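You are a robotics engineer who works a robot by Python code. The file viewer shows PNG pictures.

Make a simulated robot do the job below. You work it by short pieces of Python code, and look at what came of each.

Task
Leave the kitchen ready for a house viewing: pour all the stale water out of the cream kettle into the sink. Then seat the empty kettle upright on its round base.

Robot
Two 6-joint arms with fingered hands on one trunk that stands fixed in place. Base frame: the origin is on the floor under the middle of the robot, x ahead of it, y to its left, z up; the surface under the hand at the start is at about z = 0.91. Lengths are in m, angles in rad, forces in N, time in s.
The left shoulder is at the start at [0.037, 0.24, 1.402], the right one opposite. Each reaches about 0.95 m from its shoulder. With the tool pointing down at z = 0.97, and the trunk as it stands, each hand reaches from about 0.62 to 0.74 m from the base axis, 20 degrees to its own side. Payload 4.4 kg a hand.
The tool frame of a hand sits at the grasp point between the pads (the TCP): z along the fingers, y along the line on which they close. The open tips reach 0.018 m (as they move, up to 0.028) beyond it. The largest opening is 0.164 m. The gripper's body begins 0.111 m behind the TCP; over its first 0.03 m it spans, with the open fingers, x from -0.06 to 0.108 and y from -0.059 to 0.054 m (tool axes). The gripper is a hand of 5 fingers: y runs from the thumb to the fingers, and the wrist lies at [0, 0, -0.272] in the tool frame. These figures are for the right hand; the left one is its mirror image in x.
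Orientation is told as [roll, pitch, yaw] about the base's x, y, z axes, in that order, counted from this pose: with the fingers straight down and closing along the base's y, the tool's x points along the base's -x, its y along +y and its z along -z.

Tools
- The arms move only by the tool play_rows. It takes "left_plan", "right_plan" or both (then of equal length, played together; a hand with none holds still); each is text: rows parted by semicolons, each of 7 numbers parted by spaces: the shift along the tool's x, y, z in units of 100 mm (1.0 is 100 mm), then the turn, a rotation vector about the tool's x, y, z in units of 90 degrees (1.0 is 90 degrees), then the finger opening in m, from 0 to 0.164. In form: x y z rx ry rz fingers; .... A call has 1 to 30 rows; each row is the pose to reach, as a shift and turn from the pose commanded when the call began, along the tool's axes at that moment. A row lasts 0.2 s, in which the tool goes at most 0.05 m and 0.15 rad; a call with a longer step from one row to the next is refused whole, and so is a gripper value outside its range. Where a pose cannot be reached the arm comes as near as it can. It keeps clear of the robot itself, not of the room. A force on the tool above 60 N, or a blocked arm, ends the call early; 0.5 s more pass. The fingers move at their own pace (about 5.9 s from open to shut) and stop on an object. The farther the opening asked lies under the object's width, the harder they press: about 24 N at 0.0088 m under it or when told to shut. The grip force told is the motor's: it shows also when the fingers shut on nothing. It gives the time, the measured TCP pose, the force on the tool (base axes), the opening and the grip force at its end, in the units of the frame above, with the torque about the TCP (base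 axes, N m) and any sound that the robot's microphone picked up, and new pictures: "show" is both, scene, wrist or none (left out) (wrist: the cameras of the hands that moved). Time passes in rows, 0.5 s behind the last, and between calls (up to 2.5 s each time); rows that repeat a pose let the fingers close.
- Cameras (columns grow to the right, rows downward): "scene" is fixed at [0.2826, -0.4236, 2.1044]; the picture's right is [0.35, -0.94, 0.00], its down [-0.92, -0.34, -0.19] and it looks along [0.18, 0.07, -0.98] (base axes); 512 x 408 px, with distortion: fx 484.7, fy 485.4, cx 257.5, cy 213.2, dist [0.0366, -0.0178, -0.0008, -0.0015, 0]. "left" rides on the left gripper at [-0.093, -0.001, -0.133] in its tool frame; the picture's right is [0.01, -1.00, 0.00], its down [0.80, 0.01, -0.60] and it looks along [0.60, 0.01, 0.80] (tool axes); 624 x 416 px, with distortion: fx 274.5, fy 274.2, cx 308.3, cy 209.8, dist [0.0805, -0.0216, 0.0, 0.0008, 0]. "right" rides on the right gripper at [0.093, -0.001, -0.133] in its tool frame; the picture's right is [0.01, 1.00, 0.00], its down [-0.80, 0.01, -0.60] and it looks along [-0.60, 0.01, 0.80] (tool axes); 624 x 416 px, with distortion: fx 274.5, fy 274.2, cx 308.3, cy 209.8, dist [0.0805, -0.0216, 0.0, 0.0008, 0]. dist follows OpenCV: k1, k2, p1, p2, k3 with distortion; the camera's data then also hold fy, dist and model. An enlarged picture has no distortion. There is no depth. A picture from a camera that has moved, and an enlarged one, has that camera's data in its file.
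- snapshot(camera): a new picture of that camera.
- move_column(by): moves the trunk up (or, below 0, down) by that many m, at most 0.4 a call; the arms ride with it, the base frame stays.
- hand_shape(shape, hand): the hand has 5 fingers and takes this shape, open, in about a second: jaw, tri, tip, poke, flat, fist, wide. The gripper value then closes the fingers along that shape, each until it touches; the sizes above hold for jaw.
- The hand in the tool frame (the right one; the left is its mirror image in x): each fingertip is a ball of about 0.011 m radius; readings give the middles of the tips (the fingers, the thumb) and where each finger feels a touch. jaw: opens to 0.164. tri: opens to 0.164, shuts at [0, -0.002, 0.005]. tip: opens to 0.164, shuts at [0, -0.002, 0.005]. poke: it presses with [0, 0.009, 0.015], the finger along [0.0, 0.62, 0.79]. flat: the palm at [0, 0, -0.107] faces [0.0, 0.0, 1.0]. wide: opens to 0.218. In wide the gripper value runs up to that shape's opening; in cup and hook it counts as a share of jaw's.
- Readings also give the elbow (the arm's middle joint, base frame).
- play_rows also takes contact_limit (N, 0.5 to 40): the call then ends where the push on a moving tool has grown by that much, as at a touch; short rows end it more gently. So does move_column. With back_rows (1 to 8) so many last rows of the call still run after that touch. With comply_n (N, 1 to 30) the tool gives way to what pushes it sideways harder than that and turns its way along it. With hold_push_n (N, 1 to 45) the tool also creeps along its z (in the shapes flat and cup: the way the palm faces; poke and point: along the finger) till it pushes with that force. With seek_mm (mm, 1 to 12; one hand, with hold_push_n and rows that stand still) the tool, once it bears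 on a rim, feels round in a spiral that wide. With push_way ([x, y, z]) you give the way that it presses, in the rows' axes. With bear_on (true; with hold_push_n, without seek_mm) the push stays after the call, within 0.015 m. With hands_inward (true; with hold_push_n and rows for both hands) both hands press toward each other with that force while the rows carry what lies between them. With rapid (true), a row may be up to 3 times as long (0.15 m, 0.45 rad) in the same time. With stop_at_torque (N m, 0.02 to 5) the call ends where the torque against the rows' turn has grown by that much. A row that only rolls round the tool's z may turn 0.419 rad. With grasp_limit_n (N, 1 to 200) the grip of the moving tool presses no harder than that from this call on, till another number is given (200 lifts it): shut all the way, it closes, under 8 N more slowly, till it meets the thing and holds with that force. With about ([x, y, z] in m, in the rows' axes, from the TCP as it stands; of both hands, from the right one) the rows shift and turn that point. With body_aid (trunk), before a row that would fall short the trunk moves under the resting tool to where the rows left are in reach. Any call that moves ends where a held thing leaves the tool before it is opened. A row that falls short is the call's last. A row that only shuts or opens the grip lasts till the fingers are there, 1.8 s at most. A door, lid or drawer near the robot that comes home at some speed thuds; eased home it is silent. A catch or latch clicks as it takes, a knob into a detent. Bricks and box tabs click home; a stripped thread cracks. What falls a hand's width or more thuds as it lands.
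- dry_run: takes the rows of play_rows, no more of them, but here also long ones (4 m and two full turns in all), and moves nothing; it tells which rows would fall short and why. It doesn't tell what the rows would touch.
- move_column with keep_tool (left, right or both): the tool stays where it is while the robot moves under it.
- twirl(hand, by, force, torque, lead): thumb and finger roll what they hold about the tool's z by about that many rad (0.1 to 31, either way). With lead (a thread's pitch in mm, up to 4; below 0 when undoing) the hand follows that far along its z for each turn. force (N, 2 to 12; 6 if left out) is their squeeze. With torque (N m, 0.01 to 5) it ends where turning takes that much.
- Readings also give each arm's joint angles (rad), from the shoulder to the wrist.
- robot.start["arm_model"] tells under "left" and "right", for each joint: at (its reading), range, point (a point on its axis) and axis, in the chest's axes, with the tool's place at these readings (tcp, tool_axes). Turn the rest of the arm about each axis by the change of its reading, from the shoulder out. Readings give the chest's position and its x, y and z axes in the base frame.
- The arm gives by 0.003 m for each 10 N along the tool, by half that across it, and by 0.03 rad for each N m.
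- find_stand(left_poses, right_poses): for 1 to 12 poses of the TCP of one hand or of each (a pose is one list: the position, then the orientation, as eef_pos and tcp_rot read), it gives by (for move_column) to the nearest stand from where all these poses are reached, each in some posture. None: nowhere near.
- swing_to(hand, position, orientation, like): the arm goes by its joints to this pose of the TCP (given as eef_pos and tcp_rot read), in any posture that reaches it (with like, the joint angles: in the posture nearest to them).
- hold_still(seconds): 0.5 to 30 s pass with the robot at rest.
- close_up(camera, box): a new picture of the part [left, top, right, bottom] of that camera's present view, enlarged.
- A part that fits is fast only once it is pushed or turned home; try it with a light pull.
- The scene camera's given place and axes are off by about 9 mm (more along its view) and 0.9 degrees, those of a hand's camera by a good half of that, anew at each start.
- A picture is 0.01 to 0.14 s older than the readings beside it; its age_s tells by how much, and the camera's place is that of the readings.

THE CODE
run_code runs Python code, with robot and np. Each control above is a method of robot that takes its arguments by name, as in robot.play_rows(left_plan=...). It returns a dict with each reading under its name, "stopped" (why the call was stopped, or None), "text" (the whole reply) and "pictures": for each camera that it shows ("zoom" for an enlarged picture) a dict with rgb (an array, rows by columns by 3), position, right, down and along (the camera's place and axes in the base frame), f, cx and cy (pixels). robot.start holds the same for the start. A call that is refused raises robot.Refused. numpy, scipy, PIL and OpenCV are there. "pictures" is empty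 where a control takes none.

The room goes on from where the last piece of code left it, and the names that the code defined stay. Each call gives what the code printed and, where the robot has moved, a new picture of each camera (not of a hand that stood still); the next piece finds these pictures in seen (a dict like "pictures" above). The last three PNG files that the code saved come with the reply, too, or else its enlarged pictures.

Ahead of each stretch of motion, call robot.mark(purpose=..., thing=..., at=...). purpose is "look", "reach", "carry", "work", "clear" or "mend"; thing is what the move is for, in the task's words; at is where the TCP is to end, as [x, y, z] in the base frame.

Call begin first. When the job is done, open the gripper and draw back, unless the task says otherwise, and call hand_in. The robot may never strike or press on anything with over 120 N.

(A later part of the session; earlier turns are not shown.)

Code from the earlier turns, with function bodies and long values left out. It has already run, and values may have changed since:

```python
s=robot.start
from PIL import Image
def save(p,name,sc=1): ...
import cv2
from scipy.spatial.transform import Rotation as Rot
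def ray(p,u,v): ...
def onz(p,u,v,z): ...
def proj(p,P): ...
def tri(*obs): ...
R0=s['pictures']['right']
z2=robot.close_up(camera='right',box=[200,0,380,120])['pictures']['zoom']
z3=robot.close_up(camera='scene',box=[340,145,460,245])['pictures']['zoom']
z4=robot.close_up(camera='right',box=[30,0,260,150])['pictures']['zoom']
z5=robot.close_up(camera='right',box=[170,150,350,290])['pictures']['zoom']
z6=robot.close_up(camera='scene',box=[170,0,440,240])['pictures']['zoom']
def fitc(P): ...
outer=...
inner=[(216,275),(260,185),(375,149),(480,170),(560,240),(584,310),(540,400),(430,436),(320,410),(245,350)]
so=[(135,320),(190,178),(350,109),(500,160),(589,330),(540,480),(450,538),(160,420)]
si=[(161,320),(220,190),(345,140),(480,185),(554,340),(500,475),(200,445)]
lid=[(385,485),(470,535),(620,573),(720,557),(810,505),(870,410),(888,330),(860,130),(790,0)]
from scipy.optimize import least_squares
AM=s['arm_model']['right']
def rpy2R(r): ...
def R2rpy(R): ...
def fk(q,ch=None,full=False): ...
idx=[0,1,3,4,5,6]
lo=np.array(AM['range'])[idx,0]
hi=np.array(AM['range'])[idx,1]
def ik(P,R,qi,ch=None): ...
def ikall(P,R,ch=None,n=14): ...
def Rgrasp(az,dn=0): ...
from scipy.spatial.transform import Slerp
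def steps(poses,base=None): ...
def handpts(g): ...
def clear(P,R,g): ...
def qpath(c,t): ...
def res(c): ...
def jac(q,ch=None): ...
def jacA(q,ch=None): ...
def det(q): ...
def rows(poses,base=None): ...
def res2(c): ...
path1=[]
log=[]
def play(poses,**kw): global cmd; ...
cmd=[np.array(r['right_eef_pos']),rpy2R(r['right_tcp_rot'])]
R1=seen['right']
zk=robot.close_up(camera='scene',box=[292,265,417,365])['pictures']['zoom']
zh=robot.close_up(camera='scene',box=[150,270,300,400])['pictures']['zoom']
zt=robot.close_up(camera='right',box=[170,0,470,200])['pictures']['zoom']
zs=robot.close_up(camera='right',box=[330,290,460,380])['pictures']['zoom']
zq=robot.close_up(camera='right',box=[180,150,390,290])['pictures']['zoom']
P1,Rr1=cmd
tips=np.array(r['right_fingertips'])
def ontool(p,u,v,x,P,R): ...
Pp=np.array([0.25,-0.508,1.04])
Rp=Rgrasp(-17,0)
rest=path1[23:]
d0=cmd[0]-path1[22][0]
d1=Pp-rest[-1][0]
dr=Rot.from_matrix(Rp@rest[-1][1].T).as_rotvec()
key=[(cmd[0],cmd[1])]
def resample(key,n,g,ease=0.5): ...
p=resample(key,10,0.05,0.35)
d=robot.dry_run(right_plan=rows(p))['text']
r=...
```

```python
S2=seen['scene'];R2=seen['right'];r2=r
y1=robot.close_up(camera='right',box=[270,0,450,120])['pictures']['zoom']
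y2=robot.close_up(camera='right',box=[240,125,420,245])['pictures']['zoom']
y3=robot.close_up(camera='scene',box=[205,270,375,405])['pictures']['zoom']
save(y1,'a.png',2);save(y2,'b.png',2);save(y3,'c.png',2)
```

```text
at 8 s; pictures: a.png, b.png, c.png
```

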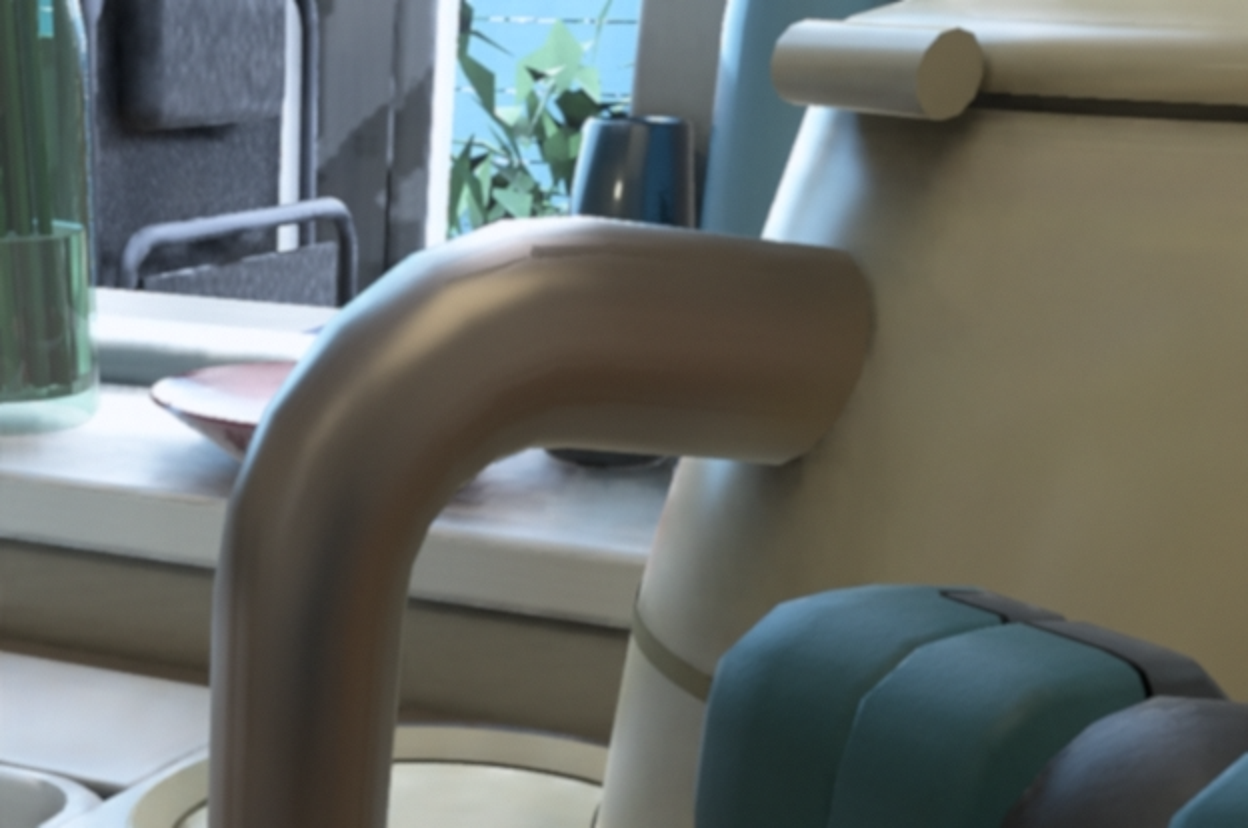

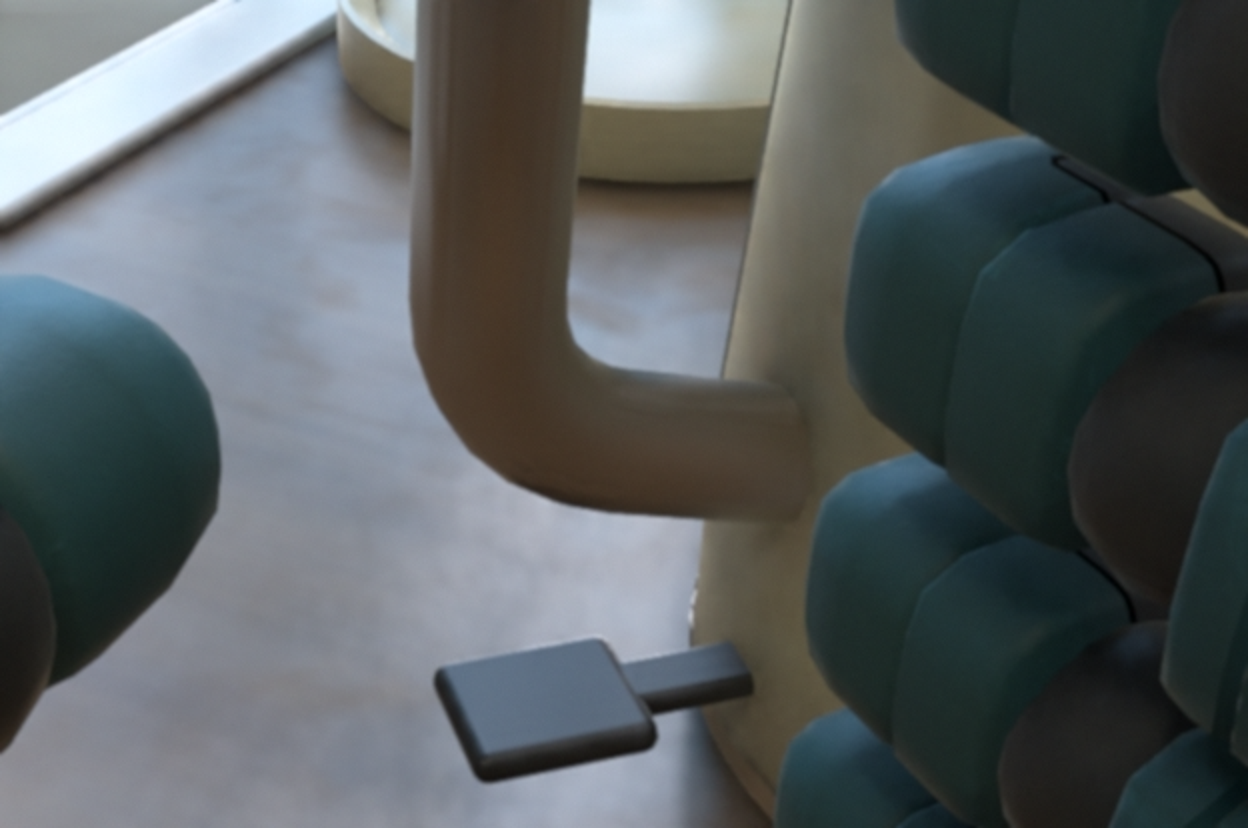

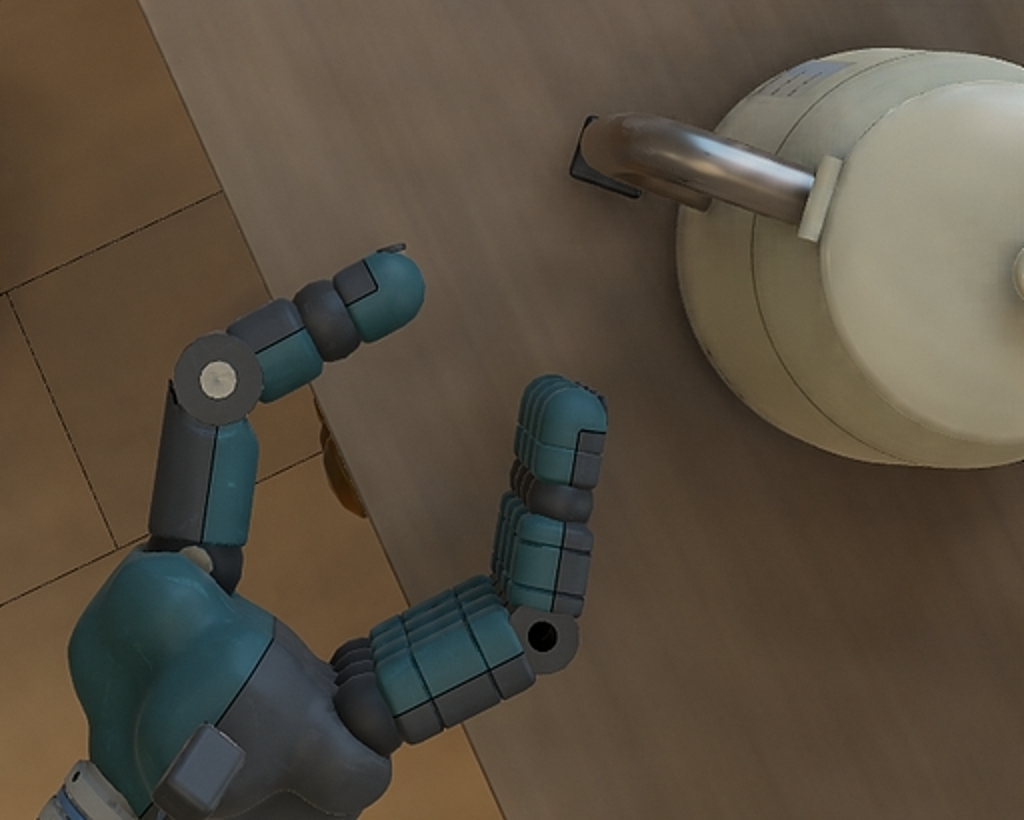

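```python
def pose(r): return np.array(r['right_eef_pos']),rpy2R(r['right_tcp_rot'])
P2,Rr2=pose(r2)
def corr(p,x):
    B=np.array([p['right'],p['down'],p['along']]).T
    sc=abs(p['position'][2]-2.1044)<1e-3;e=x[:6] if sc else x[6:12]
    B2=B@Rot.from_rotvec(e[3:]).as_matrix();q=dict(p)
    q['position']=np.array(p['position'])+B@e[:3];q['right'],q['down'],q['along']=B2.T
    return q
OB={'swA':[(z2,670/1.5,106/1.5),(zs,215/2,695/2),(y2,240,385),(zk,32,135.5)],
'swB':[(zs,215/2,515/2),(y2,219,336),(zk,44.5,97)],
'swC':[(z2,552/1.5,106/1.5),(y2,327.5,367.5),(zk,77.5,151.5)],
'hinge':[(z2,271/1.5,188/1.5),(y1,475,37),(zk,193.5,180)],
'hinge2':[(z2,293/1.5,412/1.5),(y1,399,31),(zk,211,125.5)],
'b':[(z6,285,71),(zt,272.5,276.5),(R0,378.5,315)],
'a':[(z6,62,164.5),(zt,14,175)],
'c':[(z6,383.5,261),(z5,583/1.5,456/1.5),(zq,540,205)],
'near':[(z6,146,394),(R0,454,105.5),(R2,125,220.5)],
'far':[(z6,459,250),(z5,387/1.5,527/1.5)],
'knob':[(zk,360,205),(z4,403/1.5,265/1.5)],
'lidc':[(zk,430,146),(z4,385/1.5,485/1.5)]}
t2=np.array(r2['right_fingertips'])
KN=[((y3,385/2,290/2),P2+Rr2@t2[4]),((y3,285,212.5),P2+Rr2@t2[0]),((zh,195,59),P1+Rr1@tips[4]),((zh,251.5,70),P1+Rr1@tips[0])]
sig=np.r_[[.005,.005,.009],[.009]*3,[.003]*3,[.005]*3]
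def bres(x):
    out=list(x/sig)
    for k,o in OB.items():
        oo=[(corr(p,x),u,v) for p,u,v in o];X,_=tri(*oo)
        for p,u,v in oo:
            c,d=ray(p,u,v);e=X-c;out+=list((e-d*(e@d))/(0.0008+0.0012*np.linalg.norm(e)))
    for (p,u,v),X in KN:
        c,d=ray(corr(p,x),u,v);e=X-c;out+=list((e-d*(e@d))/.0015)
    return np.array(out)
bs=least_squares(bres,np.zeros(12),x_scale=sig);X=bs.x;print(X,bs.cost)
C=lambda p:corr(p,X)
PT={}
for k,o in OB.items():
    PT[k],e=tri(*[(C(p),u,v) for p,u,v in o]);print(k,PT[k],np.array(e))
print('kn',bs.fun[-12:]*1.5)
hc=(PT['hinge']+PT['hinge2'])/2
lids=[(860,292),(760,177),(640,144),(520,177),(440,255),(404,390),(450,530),(540,612),(650,638),(765,605)]
print('lid scene',fitc([onz(C(zk),u/2,v/2,hc[2]) for u,v in lids]),'lid hand',fitc([onz(C(z4),u/1.5,v/1.5,hc[2]) for u,v in lid]))
print('spout',onz(C(zk),953/2,490/2,hc[2]-.003),onz(C(z4),93/1.5,215/1.5,hc[2]-.003))
bot=[(480,100),(350,135),(265,205),(208,350),(235,490),(310,595),(420,655)]
print('bottom',fitc([onz(C(zk),u/2,v/2,.915) for u,v in bot]))
for nm,uv,x in [('tip',(570,425),.043),('dip',(560,500),.043),('pip',(542,636),.057),('mcp',(375,715),.043),('ttip',(385,290),0),('tpip',(217,379),.015),('tmcp',(195,565),.015)]:
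    print(nm,ontool(C(y3),uv[0]/2,uv[1]/2,x,P2,Rr2))
```

```text
[ 0.0049  0.0026 -0.0044 -0.0133  0.0094 -0.003  -0.0048  0.0031  0.0081
 -0.0036 -0.0024  0.003 ] 12.81026618670723
swA [ 0.3293 -0.5319  0.932 ] [0.0002 0.0003 0.0003 0.0004]
swB [ 0.3527 -0.5316  0.9326] [0.0004 0.0006 0.0006]
swC [ 0.3297 -0.5599  0.9316] [0.0003 0.0003 0.0006]
hinge [ 0.3286 -0.5968  1.1194] [0.0002 0.0005 0.0006]
hinge2 [ 0.3565 -0.5964  1.1195] [0.0004 0.0001 0.0005]
b [ 0.9838 -0.3635  0.9142] [0.0014 0.0005 0.0015]
a [ 0.7196 -0.0965  0.9119] [0. 0.]
c [ 0.746  -0.6017  0.914 ] [0.0014 0.0014 0.0009]
near [ 0.4329 -0.3403  0.9153] [0.0013 0.0005 0.0009]
far [ 0.8011 -0.7047  0.9139] [0.0009 0.0009]
knob [ 0.3436 -0.6711  1.142 ] [0.001 0.001]
lidc [ 0.3843 -0.6993  1.1225] [0.0002 0.0002]
kn [-0.0439  0.8116 -0.0328  1.3072  0.0284 -0.0512  0.2834 -0.5263 -0.0541
  1.5707 -0.1742 -0.0134]
lid scene (array([ 0.3444, -0.6575]), np.float64(0.0588), array([-0.0002,  0.0007,  0.0002, -0.0004, -0.0004, -0.0001,  0.0002,
        0.0007,  0.0001, -0.0009])) lid hand (array([ 0.3434, -0.659 ]), np.float64(0.0594), array([ 0.0001, -0.    ,  0.    , -0.0003,  0.0002,  0.0001, -0.    ,
        0.0001, -0.0001]))
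spout [ 0.3477 -0.7363  1.1165] [ 0.3399 -0.736   1.1165]
bottom (array([ 0.3436, -0.66  ]), np.float64(0.0814), array([ 0.0003, -0.0006,  0.0001,  0.0006, -0.0004,  0.    ,  0.    ]))
tip [0.043  0.0368 0.0051]
dip [ 0.043   0.0486 -0.017 ]
pip [ 0.057   0.0677 -0.0554]
mcp [ 0.043   0.0399 -0.1103]
ttip [ 0.     -0.0388  0.0031]
tpip [ 0.015  -0.0683 -0.0567]
tmcp [ 0.015  -0.0364 -0.1113]
at 8 s; pictures: none, as the robot has not moved
```

```python
def onx(p,u,v,x):
    o,d=ray(p,u,v);return o+d*(x-o[0])/d[0]
hx=0.3415
for nm,p,uv in [('top out',y1,(800,243)),('top out',y1,(570,215)),('top in',y1,(780,463)),('top in',y1,(540,446)),('in curve',y1,(490,462)),('in curve',y1,(432,522)),('in',y1,(410,580)),('in',y1,(389,820)),('out',y1,(216,580)),('out',y1,(208,820)),
  ('in',y2,(589,0)),('out',y2,(416,0)),('in',y2,(567,315)),('out',y2,(409,300)),('in curve',y2,(582,352)),('low in',y2,(620,369)),('low in',y2,(760,381)),('low out',y2,(760,520)),('junc top',y1,(830,350)),('junc low',y2,(775,450))]:
    print(nm,onx(C(p),uv[0]/2,uv[1]/2,hx),onx(p,uv[0]/2,uv[1]/2,0.332))
print('top bar centre from above',onz(C(z2),400/1.5,272/1.5,1.095),onz(C(z2),600/1.5,270/1.5,1.095),onz(C(zk),190,300/2,1.095),onz(C(zk),100,236/2,1.095))
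print('outer',onz(C(z2),745/1.5,250/1.5,1.07),onz(C(zk),77/2,228/2,1.0))
for z in(0.93,0.94): print(z,fitc([onz(C(z5),u/1.5,v/1.5,z) for u,v in outer])[:2],fitc([onz(C(z5),u/1.5,v/1.5,z) for u,v in inner])[:2],fitc([onz(C(z3),u/1.5,v/1.5,z) for u,v in so])[:2],fitc([onz(C(z3),u/1.5,v/1.5,z) for u,v in si])[:2])
print('base front bottom',onz(C(y2),340,92,.91)); xx=onz(C(y2),340,92,.91)[0]; print(onx(C(y2),341,53,xx))
im=Image.fromarray(R2['rgb']).resize((1872,1248),Image.BICUBIC)
from PIL import ImageDraw
dr=ImageDraw.Draw(im)
for pp,col in((R2,'red'),(C(R2),'yellow')):
    for t in t2:
        W=P2+Rr2@t;v=W-pp['position'];v/=np.linalg.norm(v);a=np.cross(v,[0,0,1]);a/=np.linalg.norm(a);b=np.cross(v,a)
        uv=(proj(pp,[W+.0125*(a*np.cos(h)+b*np.sin(h)) for h in np.linspace(0,6.283,30)])+.5)*3
        dr.line([tuple(x) for x in uv],fill=col)
im.crop((550,200,1400,950)).save('a.png')
```

```text
top out [ 0.3415 -0.5914  1.1044] [ 0.332  -0.5924  1.1133]
top out [ 0.3415 -0.5646  1.1072] [ 0.332  -0.5661  1.1159]
top in [ 0.3415 -0.593   1.0832] [ 0.332  -0.5942  1.0925]
top in [ 0.3415 -0.5636  1.086 ] [ 0.332  -0.5652  1.0951]
in curve [ 0.3415 -0.5579  1.0846] [ 0.332  -0.5596  1.0937]
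in curve [ 0.3415 -0.5516  1.0789] [ 0.332  -0.5535  1.0881]
in [ 0.3415 -0.5494  1.0731] [ 0.332  -0.5513  1.0824]
in [ 0.3415 -0.5484  1.0465] [ 0.332  -0.5504  1.0563]
out [ 0.3415 -0.5272  1.0743] [ 0.332  -0.5295  1.0835]
out [ 0.3415 -0.5262  1.0484] [ 0.332  -0.5286  1.0581]
in [ 0.3415 -0.5478  1.0437] [ 0.332  -0.5499  1.0535]
out [ 0.3415 -0.526   1.0457] [ 0.332  -0.5284  1.0553]
in [ 0.3415 -0.5469  1.0004] [ 0.332  -0.5492  1.011 ]
out [ 0.3415 -0.5248  1.0058] [ 0.332  -0.5274  1.0162]
in curve [ 0.3415 -0.5494  0.9942] [ 0.332  -0.5516  1.005 ]
low in [ 0.3415 -0.5552  0.9906] [ 0.332  -0.5573  1.0015]
low in [ 0.3415 -0.577   0.9853] [ 0.332  -0.5787  0.9964]
low out [ 0.3415 -0.5797  0.9603] [ 0.332  -0.5815  0.9719]
junc top [ 0.3415 -0.597   1.0943] [ 0.332  -0.598   1.1034]
junc low [ 0.3415 -0.5808  0.9728] [ 0.332  -0.5825  0.9842]
top bar centre from above [ 0.3416 -0.5825  1.095 ] [ 0.3411 -0.5521  1.095 ] [ 0.3436 -0.5942  1.095 ] [ 0.3429 -0.5466  1.095 ]
outer [ 0.3414 -0.5274  1.07  ] [ 0.3389 -0.5252  1.    ]
0.93 (array([ 0.6435, -0.6757]), np.float64(0.0917)) (array([ 0.6392, -0.674 ]), np.float64(0.0787)) (array([ 0.6431, -0.6759]), np.float64(0.0919)) (array([ 0.6408, -0.6746]), np.float64(0.0801))
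0.94 (array([ 0.6354, -0.6729]), np.float64(0.0895)) (array([ 0.6311, -0.6712]), np.float64(0.0768)) (array([ 0.64  , -0.6738]), np.float64(0.0911)) (array([ 0.6377, -0.6725]), np.float64(0.0794))
base front bottom [ 0.5549 -0.655   0.91  ]
[ 0.5549 -0.6537  0.9317]
at 8 s; pictures: a.png
```

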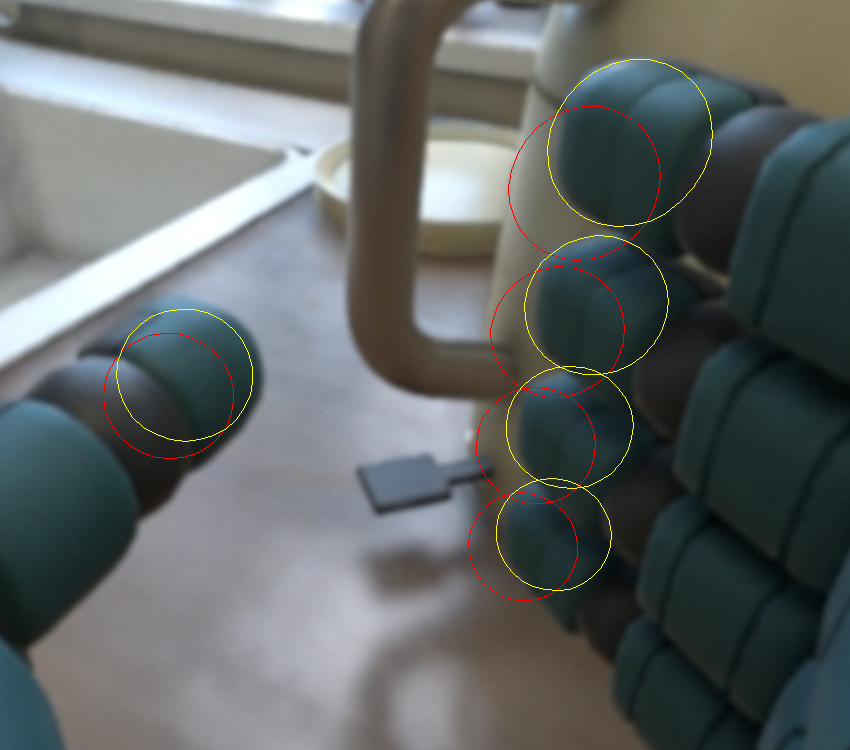

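```python
chest=[np.array(r2['chest position']),np.array(r2['chest axes']).T]
for rr in (s,log[0],log[1]):
    ch=[np.array(rr['chest position']),np.array(rr['chest axes']).T]
    P,R=fk(np.array(rr['right_joint angles']),ch);Pm,Rm=pose(rr);print('model err',Pm-P,Rot.from_matrix(Rm@R.T).as_rotvec())
def Rk(az,th):  # kettle axes: forward, left, up
    return Rot.from_euler('ZY',[az,th],degrees=True).as_matrix()
Pg=np.array([0.3383,-0.5341,1.027]);Rg=Rgrasp(-37,0)
K0=np.array([0.3435,-0.659,0.91]);RK0=Rk(-89.2,0)
Rtk=Rg.T@RK0;Ptk=Rg.T@(K0-Pg);LIP=np.array([0.077,0,0.207])
def tool_from_lip(lip,az,th):
    RK=Rk(az,th);K=np.array(lip)-RK@LIP;R=RK@Rtk.T;return K-R@Ptk,R
def tool_from_bottom(K,az,th=0):
    RK=Rk(az,th);R=RK@Rtk.T;return np.array(K)-R@Ptk,R
qg,e=ik(Pg,Rg,r2['right_joint angles']);print('grasp',qg,e)
print('lift',ik(Pg+[0,0,.06],Rg,qg))
for az in(-40,-55,-70,-85):
    q=np.array([0.5,.5,0,1.5,.8,-1,2.])
    print('az',az)
    for th in(125,110,90,70,50,30,15,0):
        lip=[0.69,-0.35,0.96+0.207*max(np.cos(np.radians(th)),0)]
        P,R=tool_from_lip(lip,az,th);q,e=ik(P,R,q);print('  ',th,P,q,round(e,4),det(q).round(4))
for az in(-30,-45,-60,-75,-90):
    P,R=tool_from_bottom([0.643,-0.676,0.925],az)
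    print('base',az,P,[q for q in ikall(P,R,n=10)])
```

```text
model err [ 0.0087 -0.0046 -0.0052] [0.0013 0.0064 0.0006]
model err [ 0.0083 -0.0026 -0.0037] [ 0.0017  0.0065 -0.0008]
model err [ 0.0068 -0.0027 -0.0029] [ 0.0028  0.0052 -0.    ]
grasp [-0.6716  0.3649  0.      2.0329  1.6427  0.6412  0.3535] 3.8330094087991096e-10
lift (array([-0.7125,  0.4838,  0.    ,  2.2198,  1.8995,  0.7364,  0.1491]), np.float64(8.762692199305259e-10))
az -40
   125 [ 0.72   -0.3797  1.1771] [ 1.1666  0.7688  0.      0.176   1.4694 -1.6665  2.1446] 0.0325 -0.0
   110 [ 0.6759 -0.3427  1.1806] [ 0.7884  0.8029  0.      0.9596  1.5785 -1.5642  2.3815] 0.0 -0.0435
   90 [ 0.6188 -0.2948  1.162 ] [ 0.433   0.851   0.      1.6391  1.4477 -1.2841  2.5143] 0.0 -0.0366
   70 [ 0.5701 -0.2539  1.1898] [ 0.2674  0.886   0.      2.0905  1.1402 -1.1612  2.6533] 0.0 -0.0196
   50 [ 0.5355 -0.2249  1.1899] [ 0.1216  0.6857  0.      2.3636  0.7112 -1.1904  2.5324] 0.0 -0.0124
   30 [ 0.5193 -0.2113  1.1623] [-0.0976  0.2735  0.      2.4199  0.4072 -1.0305  1.9678] 0.0 -0.0107
   15 [ 0.5205 -0.2123  1.1253] [-0.2529  0.0773  0.      2.2934  0.4794 -0.68    1.4359] 0.0 -0.0104
   0 [ 0.5331 -0.2228  1.077 ] [-0.2926  0.0595  0.      2.0352  1.0529 -0.3249  0.614 ] 0.0 -0.0086
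az -55
   125 [ 0.7113 -0.3865  1.1771] [ 0.8868  0.8102  0.      0.6582  1.6177 -1.501   2.5135] 0.0 -0.0317
   110 [ 0.6783 -0.3393  1.1806] [ 0.6031  0.8391  0.      1.3122  1.5101 -1.3182  2.7438] 0.0 -0.0438
   90 [ 0.6355 -0.2783  1.162 ] [ 0.4045  0.7555  0.      1.8134  1.1085 -1.2396  2.8857] 0.0 -0.0321
   70 [ 0.599  -0.2261  1.1898] [ 0.3636  0.5314  0.      2.1644  0.6376 -1.4438  2.8502] 0.0 -0.0214
   50 [ 0.5732 -0.1892  1.1899] [ 0.2482  0.0424  0.      2.3391  0.0994 -1.4929  2.323 ] 0.0 -0.0147
   30 [ 0.561  -0.1718  1.1623] [-0.0238 -0.4014  0.      2.3211 -0.0933 -1.0349  1.6542] 0.0047 -0.0106
   15 [ 0.5619 -0.1731  1.1253] [-0.1773 -0.4014  0.      2.1811  0.0839 -0.6214  1.3111] 0.0137 -0.0097
   0 [ 0.5713 -0.1865  1.077 ] [-0.2347 -0.3481  0.      1.948   0.5008 -0.1972  0.7458] 0.0 -0.005
az -70
   125 [ 0.7012 -0.3908  1.1771] [ 0.5911  0.8756  0.      1.1809  1.6055 -1.1992  2.9397] 0.0 -0.0416
   110 [ 0.6815 -0.3366  1.1806] [ 0.5104  0.8348  0.      1.4815  1.3531 -1.1558  3.002 ] 0.0202 -0.0391
   90 [ 0.656  -0.2666  1.162 ] [ 0.438   0.599   0.      1.8098  0.8078 -1.2563  3.002 ] 0.0365 -0.0344
   70 [ 0.6342 -0.2068  1.1898] [ 0.46    0.1705  0.      2.1095  0.131  -1.5873  2.8456] 0.0 -0.0243
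   50 [ 0.6188 -0.1644  1.1899] [ 0.3408 -0.3482  0.      2.1486 -0.439  -1.3492  2.2884] 0.0 -0.018
   30 [ 0.6115 -0.1445  1.1623] [ 0.203  -0.4014  0.      2.0675 -0.4844 -0.9883  2.0176] 0.0441 -0.0171
   15 [ 0.6121 -0.146   1.1253] [ 0.056  -0.4014  0.      1.9129 -0.5849 -0.5315  1.9399] 0.0541 -0.0131
   0 [ 0.6177 -0.1614  1.077 ] [-0.0188 -0.4014  0.      1.6677 -1.7716 -0.2345  2.9291] 0.0269 -0.0078
az -85
   125 [ 0.6902 -0.3923  1.1771] [ 0.4593  0.8946  0.      1.2915  1.6195 -0.985   3.002 ] 0.0502 -0.0366
   110 [ 0.6852 -0.3349  1.1806] [ 0.4748  0.808   0.      1.4459  1.3181 -1.0145  3.002 ] 0.0818 -0.0374
   90 [ 0.6787 -0.2606  1.162 ] [ 0.4368  0.1714  0.      1.948   0.0749 -1.4159  3.002 ] 0.088 -0.0311
   70 [ 0.6732 -0.1972  1.1898] [ 0.5641 -0.0541  0.      1.9378 -0.2924 -1.5493  2.9275] 0.0 -0.0302
   50 [ 0.6692 -0.1523  1.1899] [ 0.5119 -0.4014  0.      1.8428 -0.8111 -1.2855  2.6398] 0.0004 -0.0271
   30 [ 0.6674 -0.1312  1.1623] [ 0.4966 -0.4014  0.      1.6382 -1.0383 -1.07    2.6058] 0.0437 -0.0303
   15 [ 0.6675 -0.1328  1.1253] [ 0.4167 -0.4014  0.      1.4259 -1.4456 -0.8389  2.8299] 0.0499 -0.0292
   0 [ 0.669  -0.1491  1.077 ] [ 0.3131 -0.4014  0.      1.3181 -1.8362 -0.7496  3.002 ] 0.0268 -0.0276
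base -30 [ 0.5331 -0.6165  1.042 ] [array([ 0.0397,  0.9259,  0.    ,  0.8026,  2.8538, -1.0704, -0.4594])]
base -45 [ 0.5522 -0.5901  1.042 ] []
base -60 [ 0.5775 -0.5695  1.042 ] [array([-0.1474,  0.7353,  0.    ,  1.48  ,  0.8945,  0.209 ,  1.4292]), array([-0.1473,  0.7352,  0.    ,  1.4792, -2.2506, -0.2093, -1.7089])]
base -75 [ 0.6073 -0.5562  1.042 ] [array([-0.0395,  0.5456,  0.    ,  1.5326,  1.9393,  0.3727,  0.1919]), array([-0.0393,  0.5451,  0.    ,  1.5321, -1.2041, -0.3726, -2.9484])]
base -90 [ 0.6395 -0.551   1.042 ] [array([0.1368, 0.3765, 0.    , 1.423 , 1.9393, 0.646 , 0.0099])]
at 8 s; pictures: none, as the robot has not moved
```

```python
OFFP=np.array([.0078,-.003,-.0037]);OFFR=Rot.from_rotvec([.002,.006,0]).as_matrix()
_P=np.array(AM['point']);_A=np.array(AM['axis']);_A[idx]/=np.linalg.norm(_A[idx],axis=1)[:,None];_T=Rot.from_matrix(np.array(AM['tool_axes']).T).as_matrix()
def fkc(q):
    R=np.eye(3);t=np.zeros(3)
    for i in idx:
        Ri=cv2.Rodrigues(_A[i]*(q[i]-AM['at'][i]))[0];t=t+R@(_P[i]-Ri@_P[i]);R=R@Ri
    return chest[0]+chest[1]@(R@np.array(AM['tcp'])+t)+OFFP,OFFR@chest[1]@R@_T
def rv(R): return cv2.Rodrigues(R)[0][:,0]
def ikc(P,R,qi): return ik(P-OFFP,OFFR.T@R,qi)
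def kettle(P,R): return P+R@Ptk,R@Rtk
def angs(RK): return Rot.from_matrix(RK).as_euler('ZYX',degrees=True)
def plan_joint(qa,qb,extra,N=17,H=4,wq=.5):
    T=np.linspace(0,1,N)
    def qp(c,t):
        q=qa+(qb-qa)*t;q[idx]+=np.sin(np.pi*t*np.arange(1,H+1))@c.reshape(H,6);return q
    def f(c):
        Q=[qp(c,t) for t in T];F=[fkc(q) for q in Q];r=[]
        for i in range(1,N):
            r+=list((F[i][0]-F[i-1][0])*6)+list(rv(F[i-1][1].T@F[i][1]))+list((Q[i]-Q[i-1])*wq)
            r+=list(np.maximum(lo+.1-Q[i][idx],0)*5)+list(np.maximum(Q[i][idx]-hi+.1,0)*5)
            r+=extra(T[i],*kettle(*F[i]))
        return np.array(r)
    c=least_squares(f,np.zeros(6*H),max_nfev=30).x
    return lambda t:qp(c,t)
qg,_=ikc(Pg,Rg,qg);ql,_=ikc(Pg+[0,0,.035],Rg,qg)
qs,e=ikc(*tool_from_lip([0.69,-0.36,1.17],-38,10),[-.25,.08,0,2.2,.6,-.55,1.2]);print(qs,e)
def ex(t,K,RK):
    a=np.radians(angs(RK));return [a[2]*6,(a[1]-np.radians(10)*t**3)*5,max(.945+.015*min(t*4,1)-K[2],0)*40]
qp=plan_joint(ql,qs,ex)
test=[(Pg-.04*Rg[:,2],Rg,.05),(Pg,Rg,.05),(Pg+[0,0,.035],Rg,.05)]
for t in np.linspace(0,1,19)[1:]:
    q=qp(t);P,R=fkc(q);K,RK=kettle(P,R);print(q,K,angs(RK).round(1));test.append((P,R,.05))
for th,az in((30,-39),(50,-41),(70,-44),(90,-48),(110,-53),(125,-57)):
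    test.append((*tool_from_lip([0.69,-0.36,0.965+0.207*max(np.cos(np.radians(th)),0)],az,th),.05))
print(robot.dry_run(right_plan=rows(test))['text'])
```

```text
[-0.3035  0.1815  0.      2.2553  0.6355 -0.5282  1.3036] 6.6083213582977484e-15
[-0.7358  0.4349  0.      2.1761  1.7463  0.6161  0.2742] [ 0.3622 -0.6413  0.9497] [-84.5  -0.    0.1]
[-0.748   0.4513  0.      2.1892  1.7159  0.5489  0.3104] [ 0.38   -0.6219  0.9535] [-79.9  -0.    0. ]
[-0.7555  0.468   0.      2.1987  1.6786  0.4836  0.3542] [ 0.3973 -0.6014  0.9566] [-75.2   0.   -0. ]
[-0.7566  0.4841  0.      2.2038  1.6327  0.4203  0.4066] [ 0.4145 -0.5802  0.959 ] [-70.7   0.1   0. ]
[-0.7506  0.4979  0.      2.2049  1.5784  0.3588  0.4667] [ 0.4315 -0.5585  0.9604] [-66.4   0.2   0. ]
[-0.7378  0.5074  0.      2.2029  1.5167  0.2983  0.5324] [ 0.4481 -0.5366  0.9611] [-62.3   0.3   0. ]
[-0.7188  0.5108  0.      2.1992  1.4492  0.238   0.6011] [ 0.4643 -0.5145  0.9609] [-58.5   0.5   0. ]
[-0.6948  0.5073  0.      2.1956  1.3774  0.1772  0.6711] [ 0.4798 -0.4923  0.9604] [-55.    0.8   0. ]
[-0.6668  0.4965  0.      2.1934  1.302   0.1155  0.7416] [ 0.4946 -0.47    0.96  ] [-51.8   1.2   0. ]
[-0.6356  0.4793  0.      2.1935  1.2238  0.0527  0.8127] [ 0.5087 -0.4477  0.9599] [-49.    1.7   0. ]
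[-0.602   0.4565  0.      2.1963  1.1433 -0.0114  0.8846] [ 0.5222 -0.4258  0.9605] [-46.5   2.3   0. ]
[-0.5659  0.429   0.      2.2015  1.0615 -0.0772  0.9566] [ 0.5351 -0.4045  0.9617] [-44.3   2.9   0. ]
[-0.5275  0.3974  0.      2.2086  0.9804 -0.1451  1.0273] [ 0.5475 -0.3841  0.9635] [-42.6   3.7   0. ]
[-0.4867  0.3616  0.      2.2171  0.902  -0.2159  1.0945] [ 0.5595 -0.3645  0.9657] [-41.2   4.7   0. ]
[-0.4435  0.3216  0.      2.2264  0.8282 -0.2898  1.1559] [ 0.5711 -0.3457  0.9684] [-40.    5.8   0. ]
[-0.3982  0.2777  0.      2.236   0.7598 -0.367   1.2104] [ 0.5822 -0.3273  0.9716] [-39.2   7.   -0. ]
[-0.3513  0.2305  0.      2.2456  0.6962 -0.4468  1.2589] [ 0.5926 -0.309   0.9753] [-38.5   8.4  -0. ]
[-0.3035  0.1815  0.      2.2553  0.6355 -0.5282  1.3036] [ 0.6019 -0.2912  0.9795] [-38.  10.   0.]
every row is in reach
right fingertips at the last pose, as now bent (base frame): [[0.704, -0.421, 1.13], [0.691, -0.401, 1.147], [0.678, -0.382, 1.163], [0.665, -0.362, 1.179], [0.74, -0.397, 1.205]]
at 8 s; pictures: scene
```

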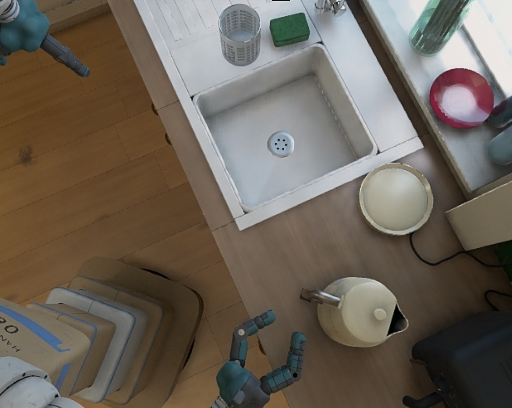

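```python
def bez(pts,t):
    pts=[np.array(p,float) for p in pts]
    while len(pts)>1: pts=[a+(b-a)*t for a,b in zip(pts,pts[1:])]
    return pts[0]
zg=Rg[:,2];Pa=Pg-.025*zg
p=[]
for t in np.arange(1,7)/6:
    p.append((bez([cmd[0],Pg-.06*zg,Pa],t),Rgrasp(-17-20*(1-(1-t)**1.5),0),.056))
print(steps(p).max(0))
robot.mark(purpose='reach',thing='cream kettle',at=[float(x) for x in Pg])
r=play(p)
if r['stopped'] is None:
    r=play([(Pa+(Pg-Pa)*t,Rg,.056) for t in (.2,.4,.6,.78,.91,1)],contact_limit=3)
a=robot.close_up(camera='scene',box=[265,255,385,350])['pictures']['zoom'];save(a,'a.png',2)
b=robot.close_up(camera='right',box=[180,40,480,290])['pictures']['zoom'];save(b,'b.png',2)
```

```text
[0.0139 0.0835]
time_s: 9.9
right_eef_pos: [0.3186, -0.5204, 1.0257]
right_tcp_rot: [1.377, 1.569, -2.41]
right_ft_force: [0.5, 0.2, -0.8]
right_wrist_torque: [0.0, -0.09, -0.03]
right_finger_gap: 0.0556
right_grip_force: 0.0
right_shape: jaw
right_fingertips: [[0.0426, 0.0392, 0.0058], [0.0142, 0.039, 0.0062], [-0.0147, 0.0394, 0.0061], [-0.0428, 0.0387, 0.0059], [0.0, -0.0422, 0.003]]
right_joint angles: [-0.749, 0.302, 0.0, 2.075, 1.527, 0.614, 0.422]
right_elbow: [-0.2129, -0.3233, 1.1344]
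right joints allow a turn about the tool's z of: [2.618, -3.316]
trunk travel left (down, up): [-0.646, 0.096]
chest position: [0.0066, -0.0022, 1.3929]
chest axes: [[1.0, -0.0001, -0.006], [0.0001, 1.0, 0.0013], [0.006, -0.0013, 1.0]]
stopped None cmd [ 0.3183 -0.5191  1.027 ] rot err [-0.0012  0.0013  0.0004]
time_s: 11.4
right_eef_pos: [0.3384, -0.5351, 1.0264]
right_tcp_rot: [1.611, 1.57, -2.176]
right_ft_force: [0.7, 0.0, 1.2]
right_wrist_torque: [-0.03, -0.02, -0.02]
right_finger_gap: 0.0556
right_grip_force: 0.1
right_shape: jaw
right_fingertips: [[0.0426, 0.0392, 0.0058], [0.0142, 0.039, 0.0062], [-0.0147, 0.0394, 0.0061], [-0.0428, 0.0387, 0.0059], [0.0, -0.0422, 0.003]]
right_joint angles: [-0.693, 0.363, 0.0, 2.046, 1.618, 0.642, 0.379]
right_elbow: [-0.1947, -0.3478, 1.1281]
right joints allow a turn about the tool's z of: [2.618, -3.316]
trunk travel left (down, up): [-0.646, 0.096]
chest position: [0.0068, -0.0019, 1.3929]
chest axes: [[1.0, 0.0, -0.0062], [0.0, 1.0, 0.0011], [0.0062, -0.0011, 1.0]]
stopped None cmd [ 0.3383 -0.5341  1.027 ] rot err [-0.0007  0.0005  0.0004]
at 11 s; pictures: scene, right, a.png, b.png
```

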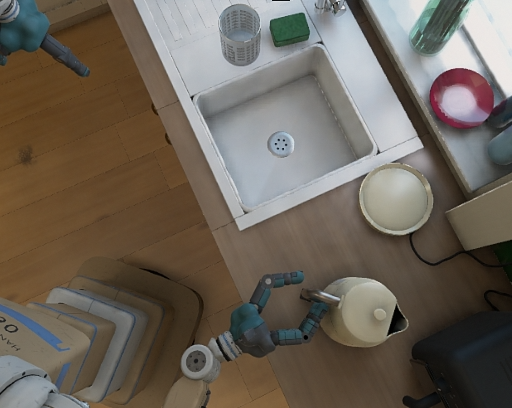

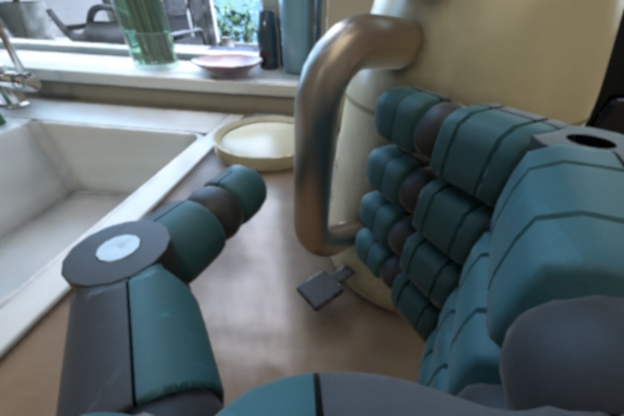

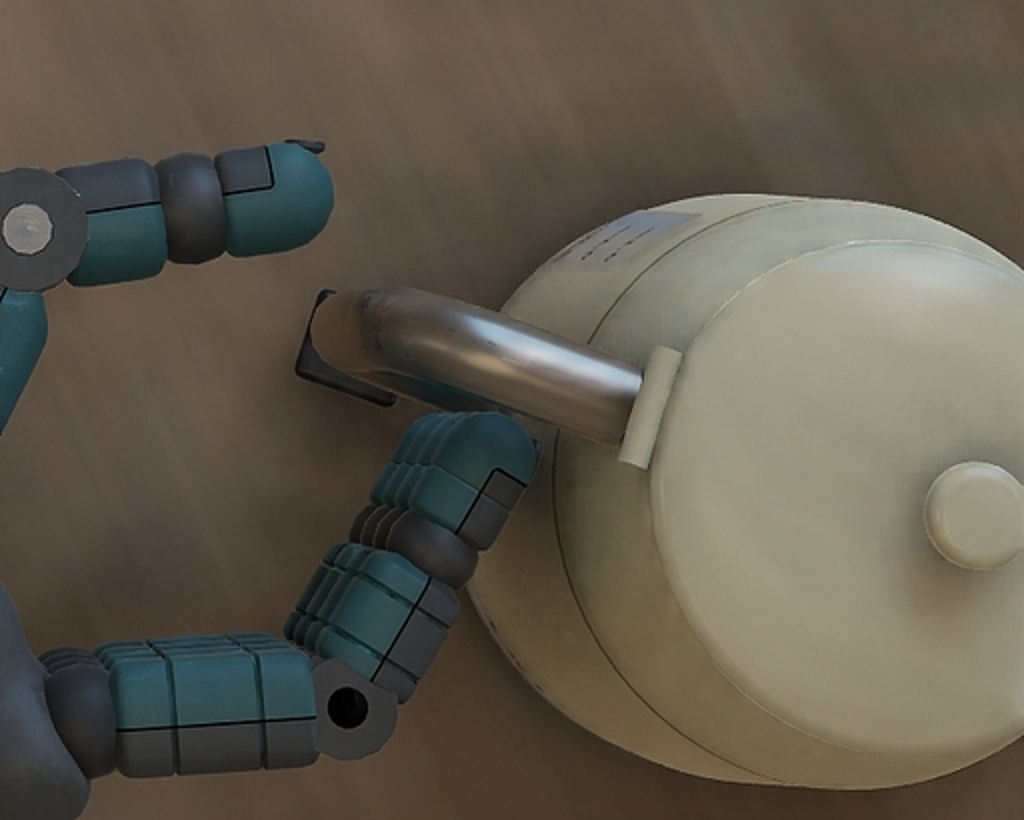

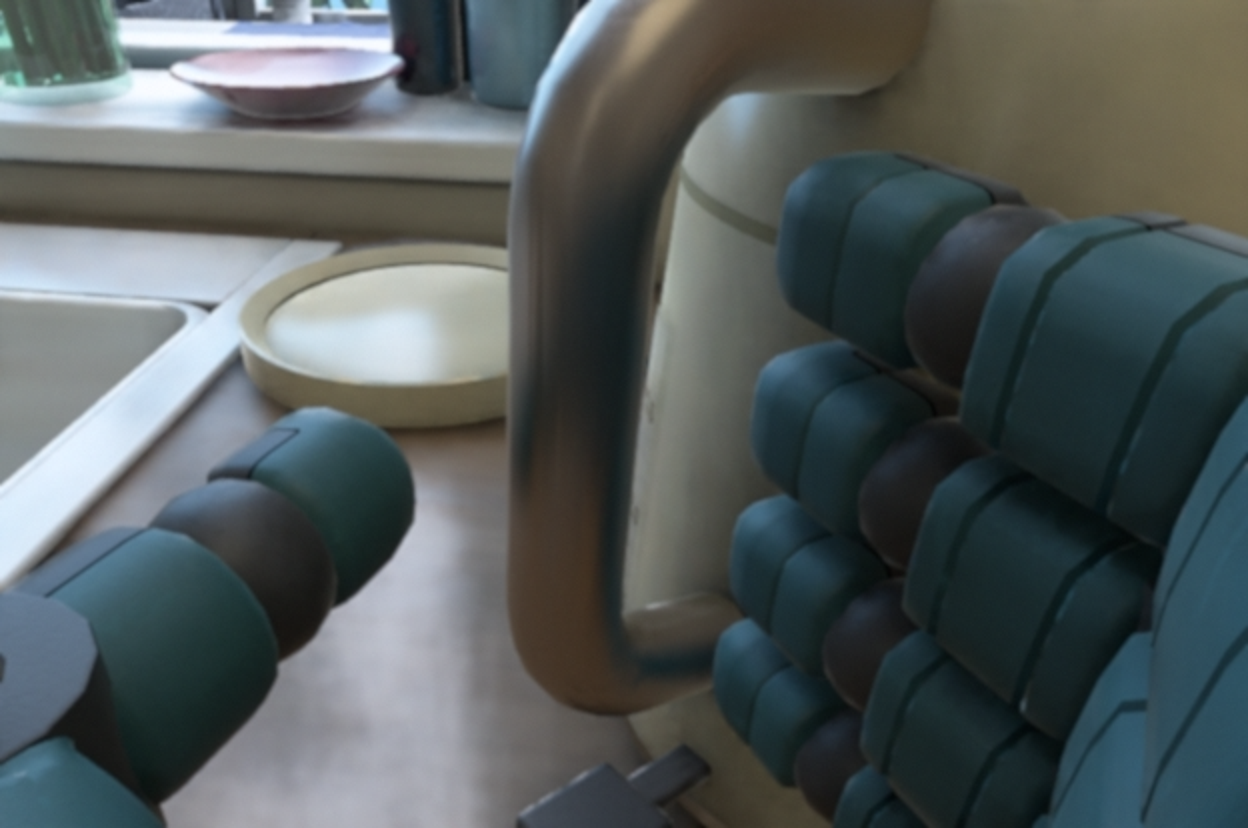

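```python
R3=seen['right'];S3=seen['scene'];b3=b
r=play([(Pg,Rg,0.0)]*5)
a=robot.close_up(camera='scene',box=[275,250,425,365])['pictures']['zoom'];save(a,'a.png',2)
b=robot.close_up(camera='right',box=[180,0,480,320])['pictures']['zoom'];save(b,'b.png',2)
```

```text
time_s: 15.4
right_eef_pos: [0.3368, -0.5347, 1.0274]
right_tcp_rot: [1.333, 1.558, -2.457]
right_ft_force: [-3.2, -0.2, 1.9]
right_mean force: [-2.95, -1.03, 1.12]
right_wrist_torque: [-0.19, 0.32, -0.21]
right_finger_gap: 0.0292
right_grip_force: 4.9
right_shape: jaw
right_fingertips: [[0.0431, 0.0277, 0.0064], [0.0142, 0.0269, 0.0075], [-0.0139, 0.0266, 0.0068], [-0.0432, 0.0265, 0.0065], [0.0, -0.0274, 0.0029]]
right_touch: [-, -, -, [-0.0477, 0.0264, 0.0183], [-0.0007, -0.0155, 0.0056]]
right_joint angles: [-0.693, 0.36, 0.0, 2.049, 1.628, 0.646, 0.351]
right_elbow: [-0.196, -0.3469, 1.1264]
right joints allow a turn about the tool's z of: [2.618, -3.316]
trunk travel left (down, up): [-0.646, 0.096]
chest position: [0.0064, -0.0008, 1.3939]
chest axes: [[1.0, 0.0, -0.0055], [0.0, 1.0, 0.001], [0.0055, -0.001, 1.0]]
stopped None cmd [ 0.3383 -0.5341  1.027 ] rot err [-0.0081  0.0099 -0.0026]
at 15 s; pictures: scene, right, a.png, b.png
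```

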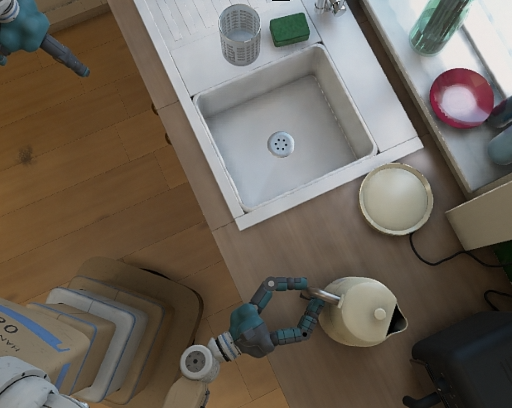

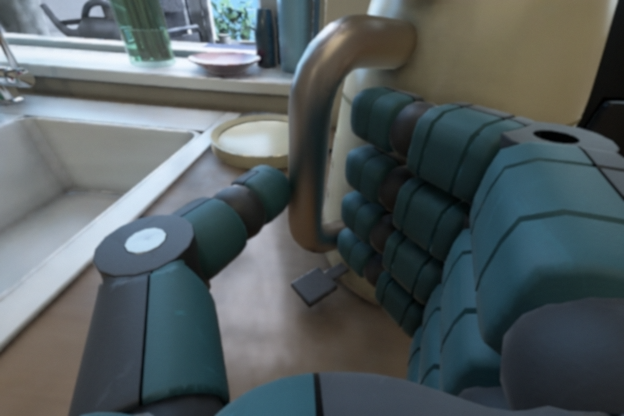

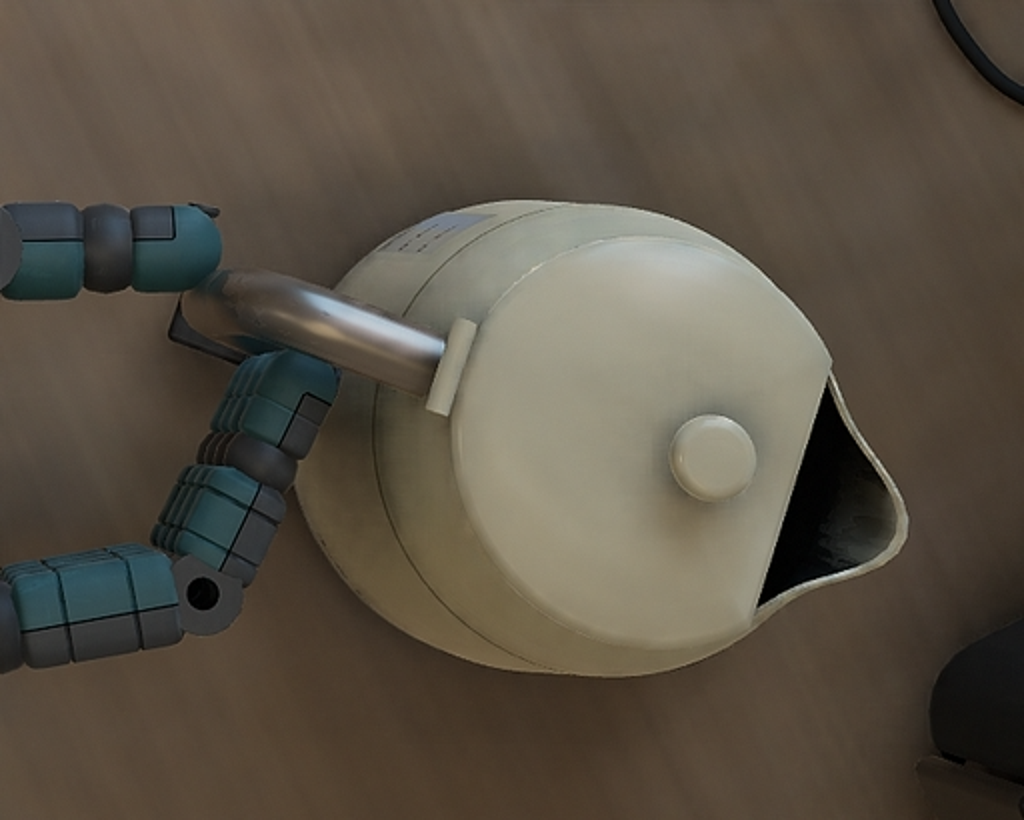

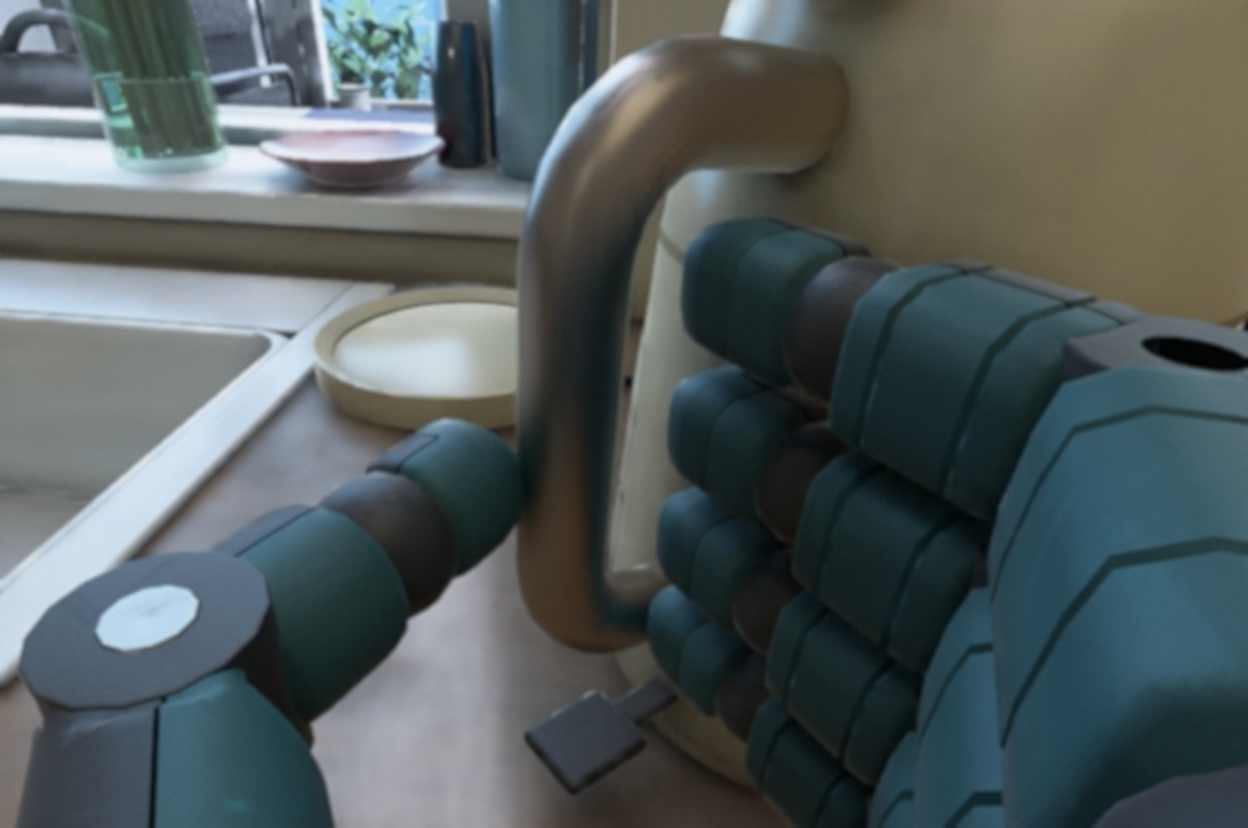

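```python
r=play([(Pg,Rg,0.0)]*3)
a=robot.close_up(camera='scene',box=[275,250,425,365])['pictures']['zoom'];save(a,'a.png',2)
b=robot.close_up(camera='right',box=[180,0,480,320])['pictures']['zoom'];save(b,'b.png',2)
```

```text
time_s: 16.1
right_eef_pos: [0.3368, -0.5347, 1.0274]
right_tcp_rot: [1.333, 1.557, -2.458]
right_ft_force: [-3.4, -0.7, 1.9]
right_mean force: [-3.48, -0.39, 1.68]
right_wrist_torque: [-0.16, 0.29, -0.22]
right_finger_gap: 0.0292
right_grip_force: 5.2
right_shape: jaw
right_fingertips: [[0.0431, 0.0277, 0.0064], [0.0142, 0.0269, 0.0075], [-0.0139, 0.0266, 0.0068], [-0.0432, 0.0265, 0.0065], [0.0, -0.0274, 0.0029]]
right_touch: [-, -, -, [-0.0481, 0.0264, 0.0181], [-0.0006, -0.0148, 0.0054]]
right_joint angles: [-0.693, 0.36, 0.0, 2.049, 1.628, 0.646, 0.351]
right_elbow: [-0.196, -0.3469, 1.1264]
right joints allow a turn about the tool's z of: [2.618, -3.316]
trunk travel left (down, up): [-0.646, 0.096]
chest position: [0.0064, -0.0008, 1.3939]
chest axes: [[1.0, 0.0, -0.0055], [0.0, 1.0, 0.001], [0.0055, -0.001, 1.0]]
stopped None cmd [ 0.3383 -0.5341  1.027 ] rot err [-0.0087  0.0107 -0.0036]
at 16 s; pictures: scene, a.png, b.png
```

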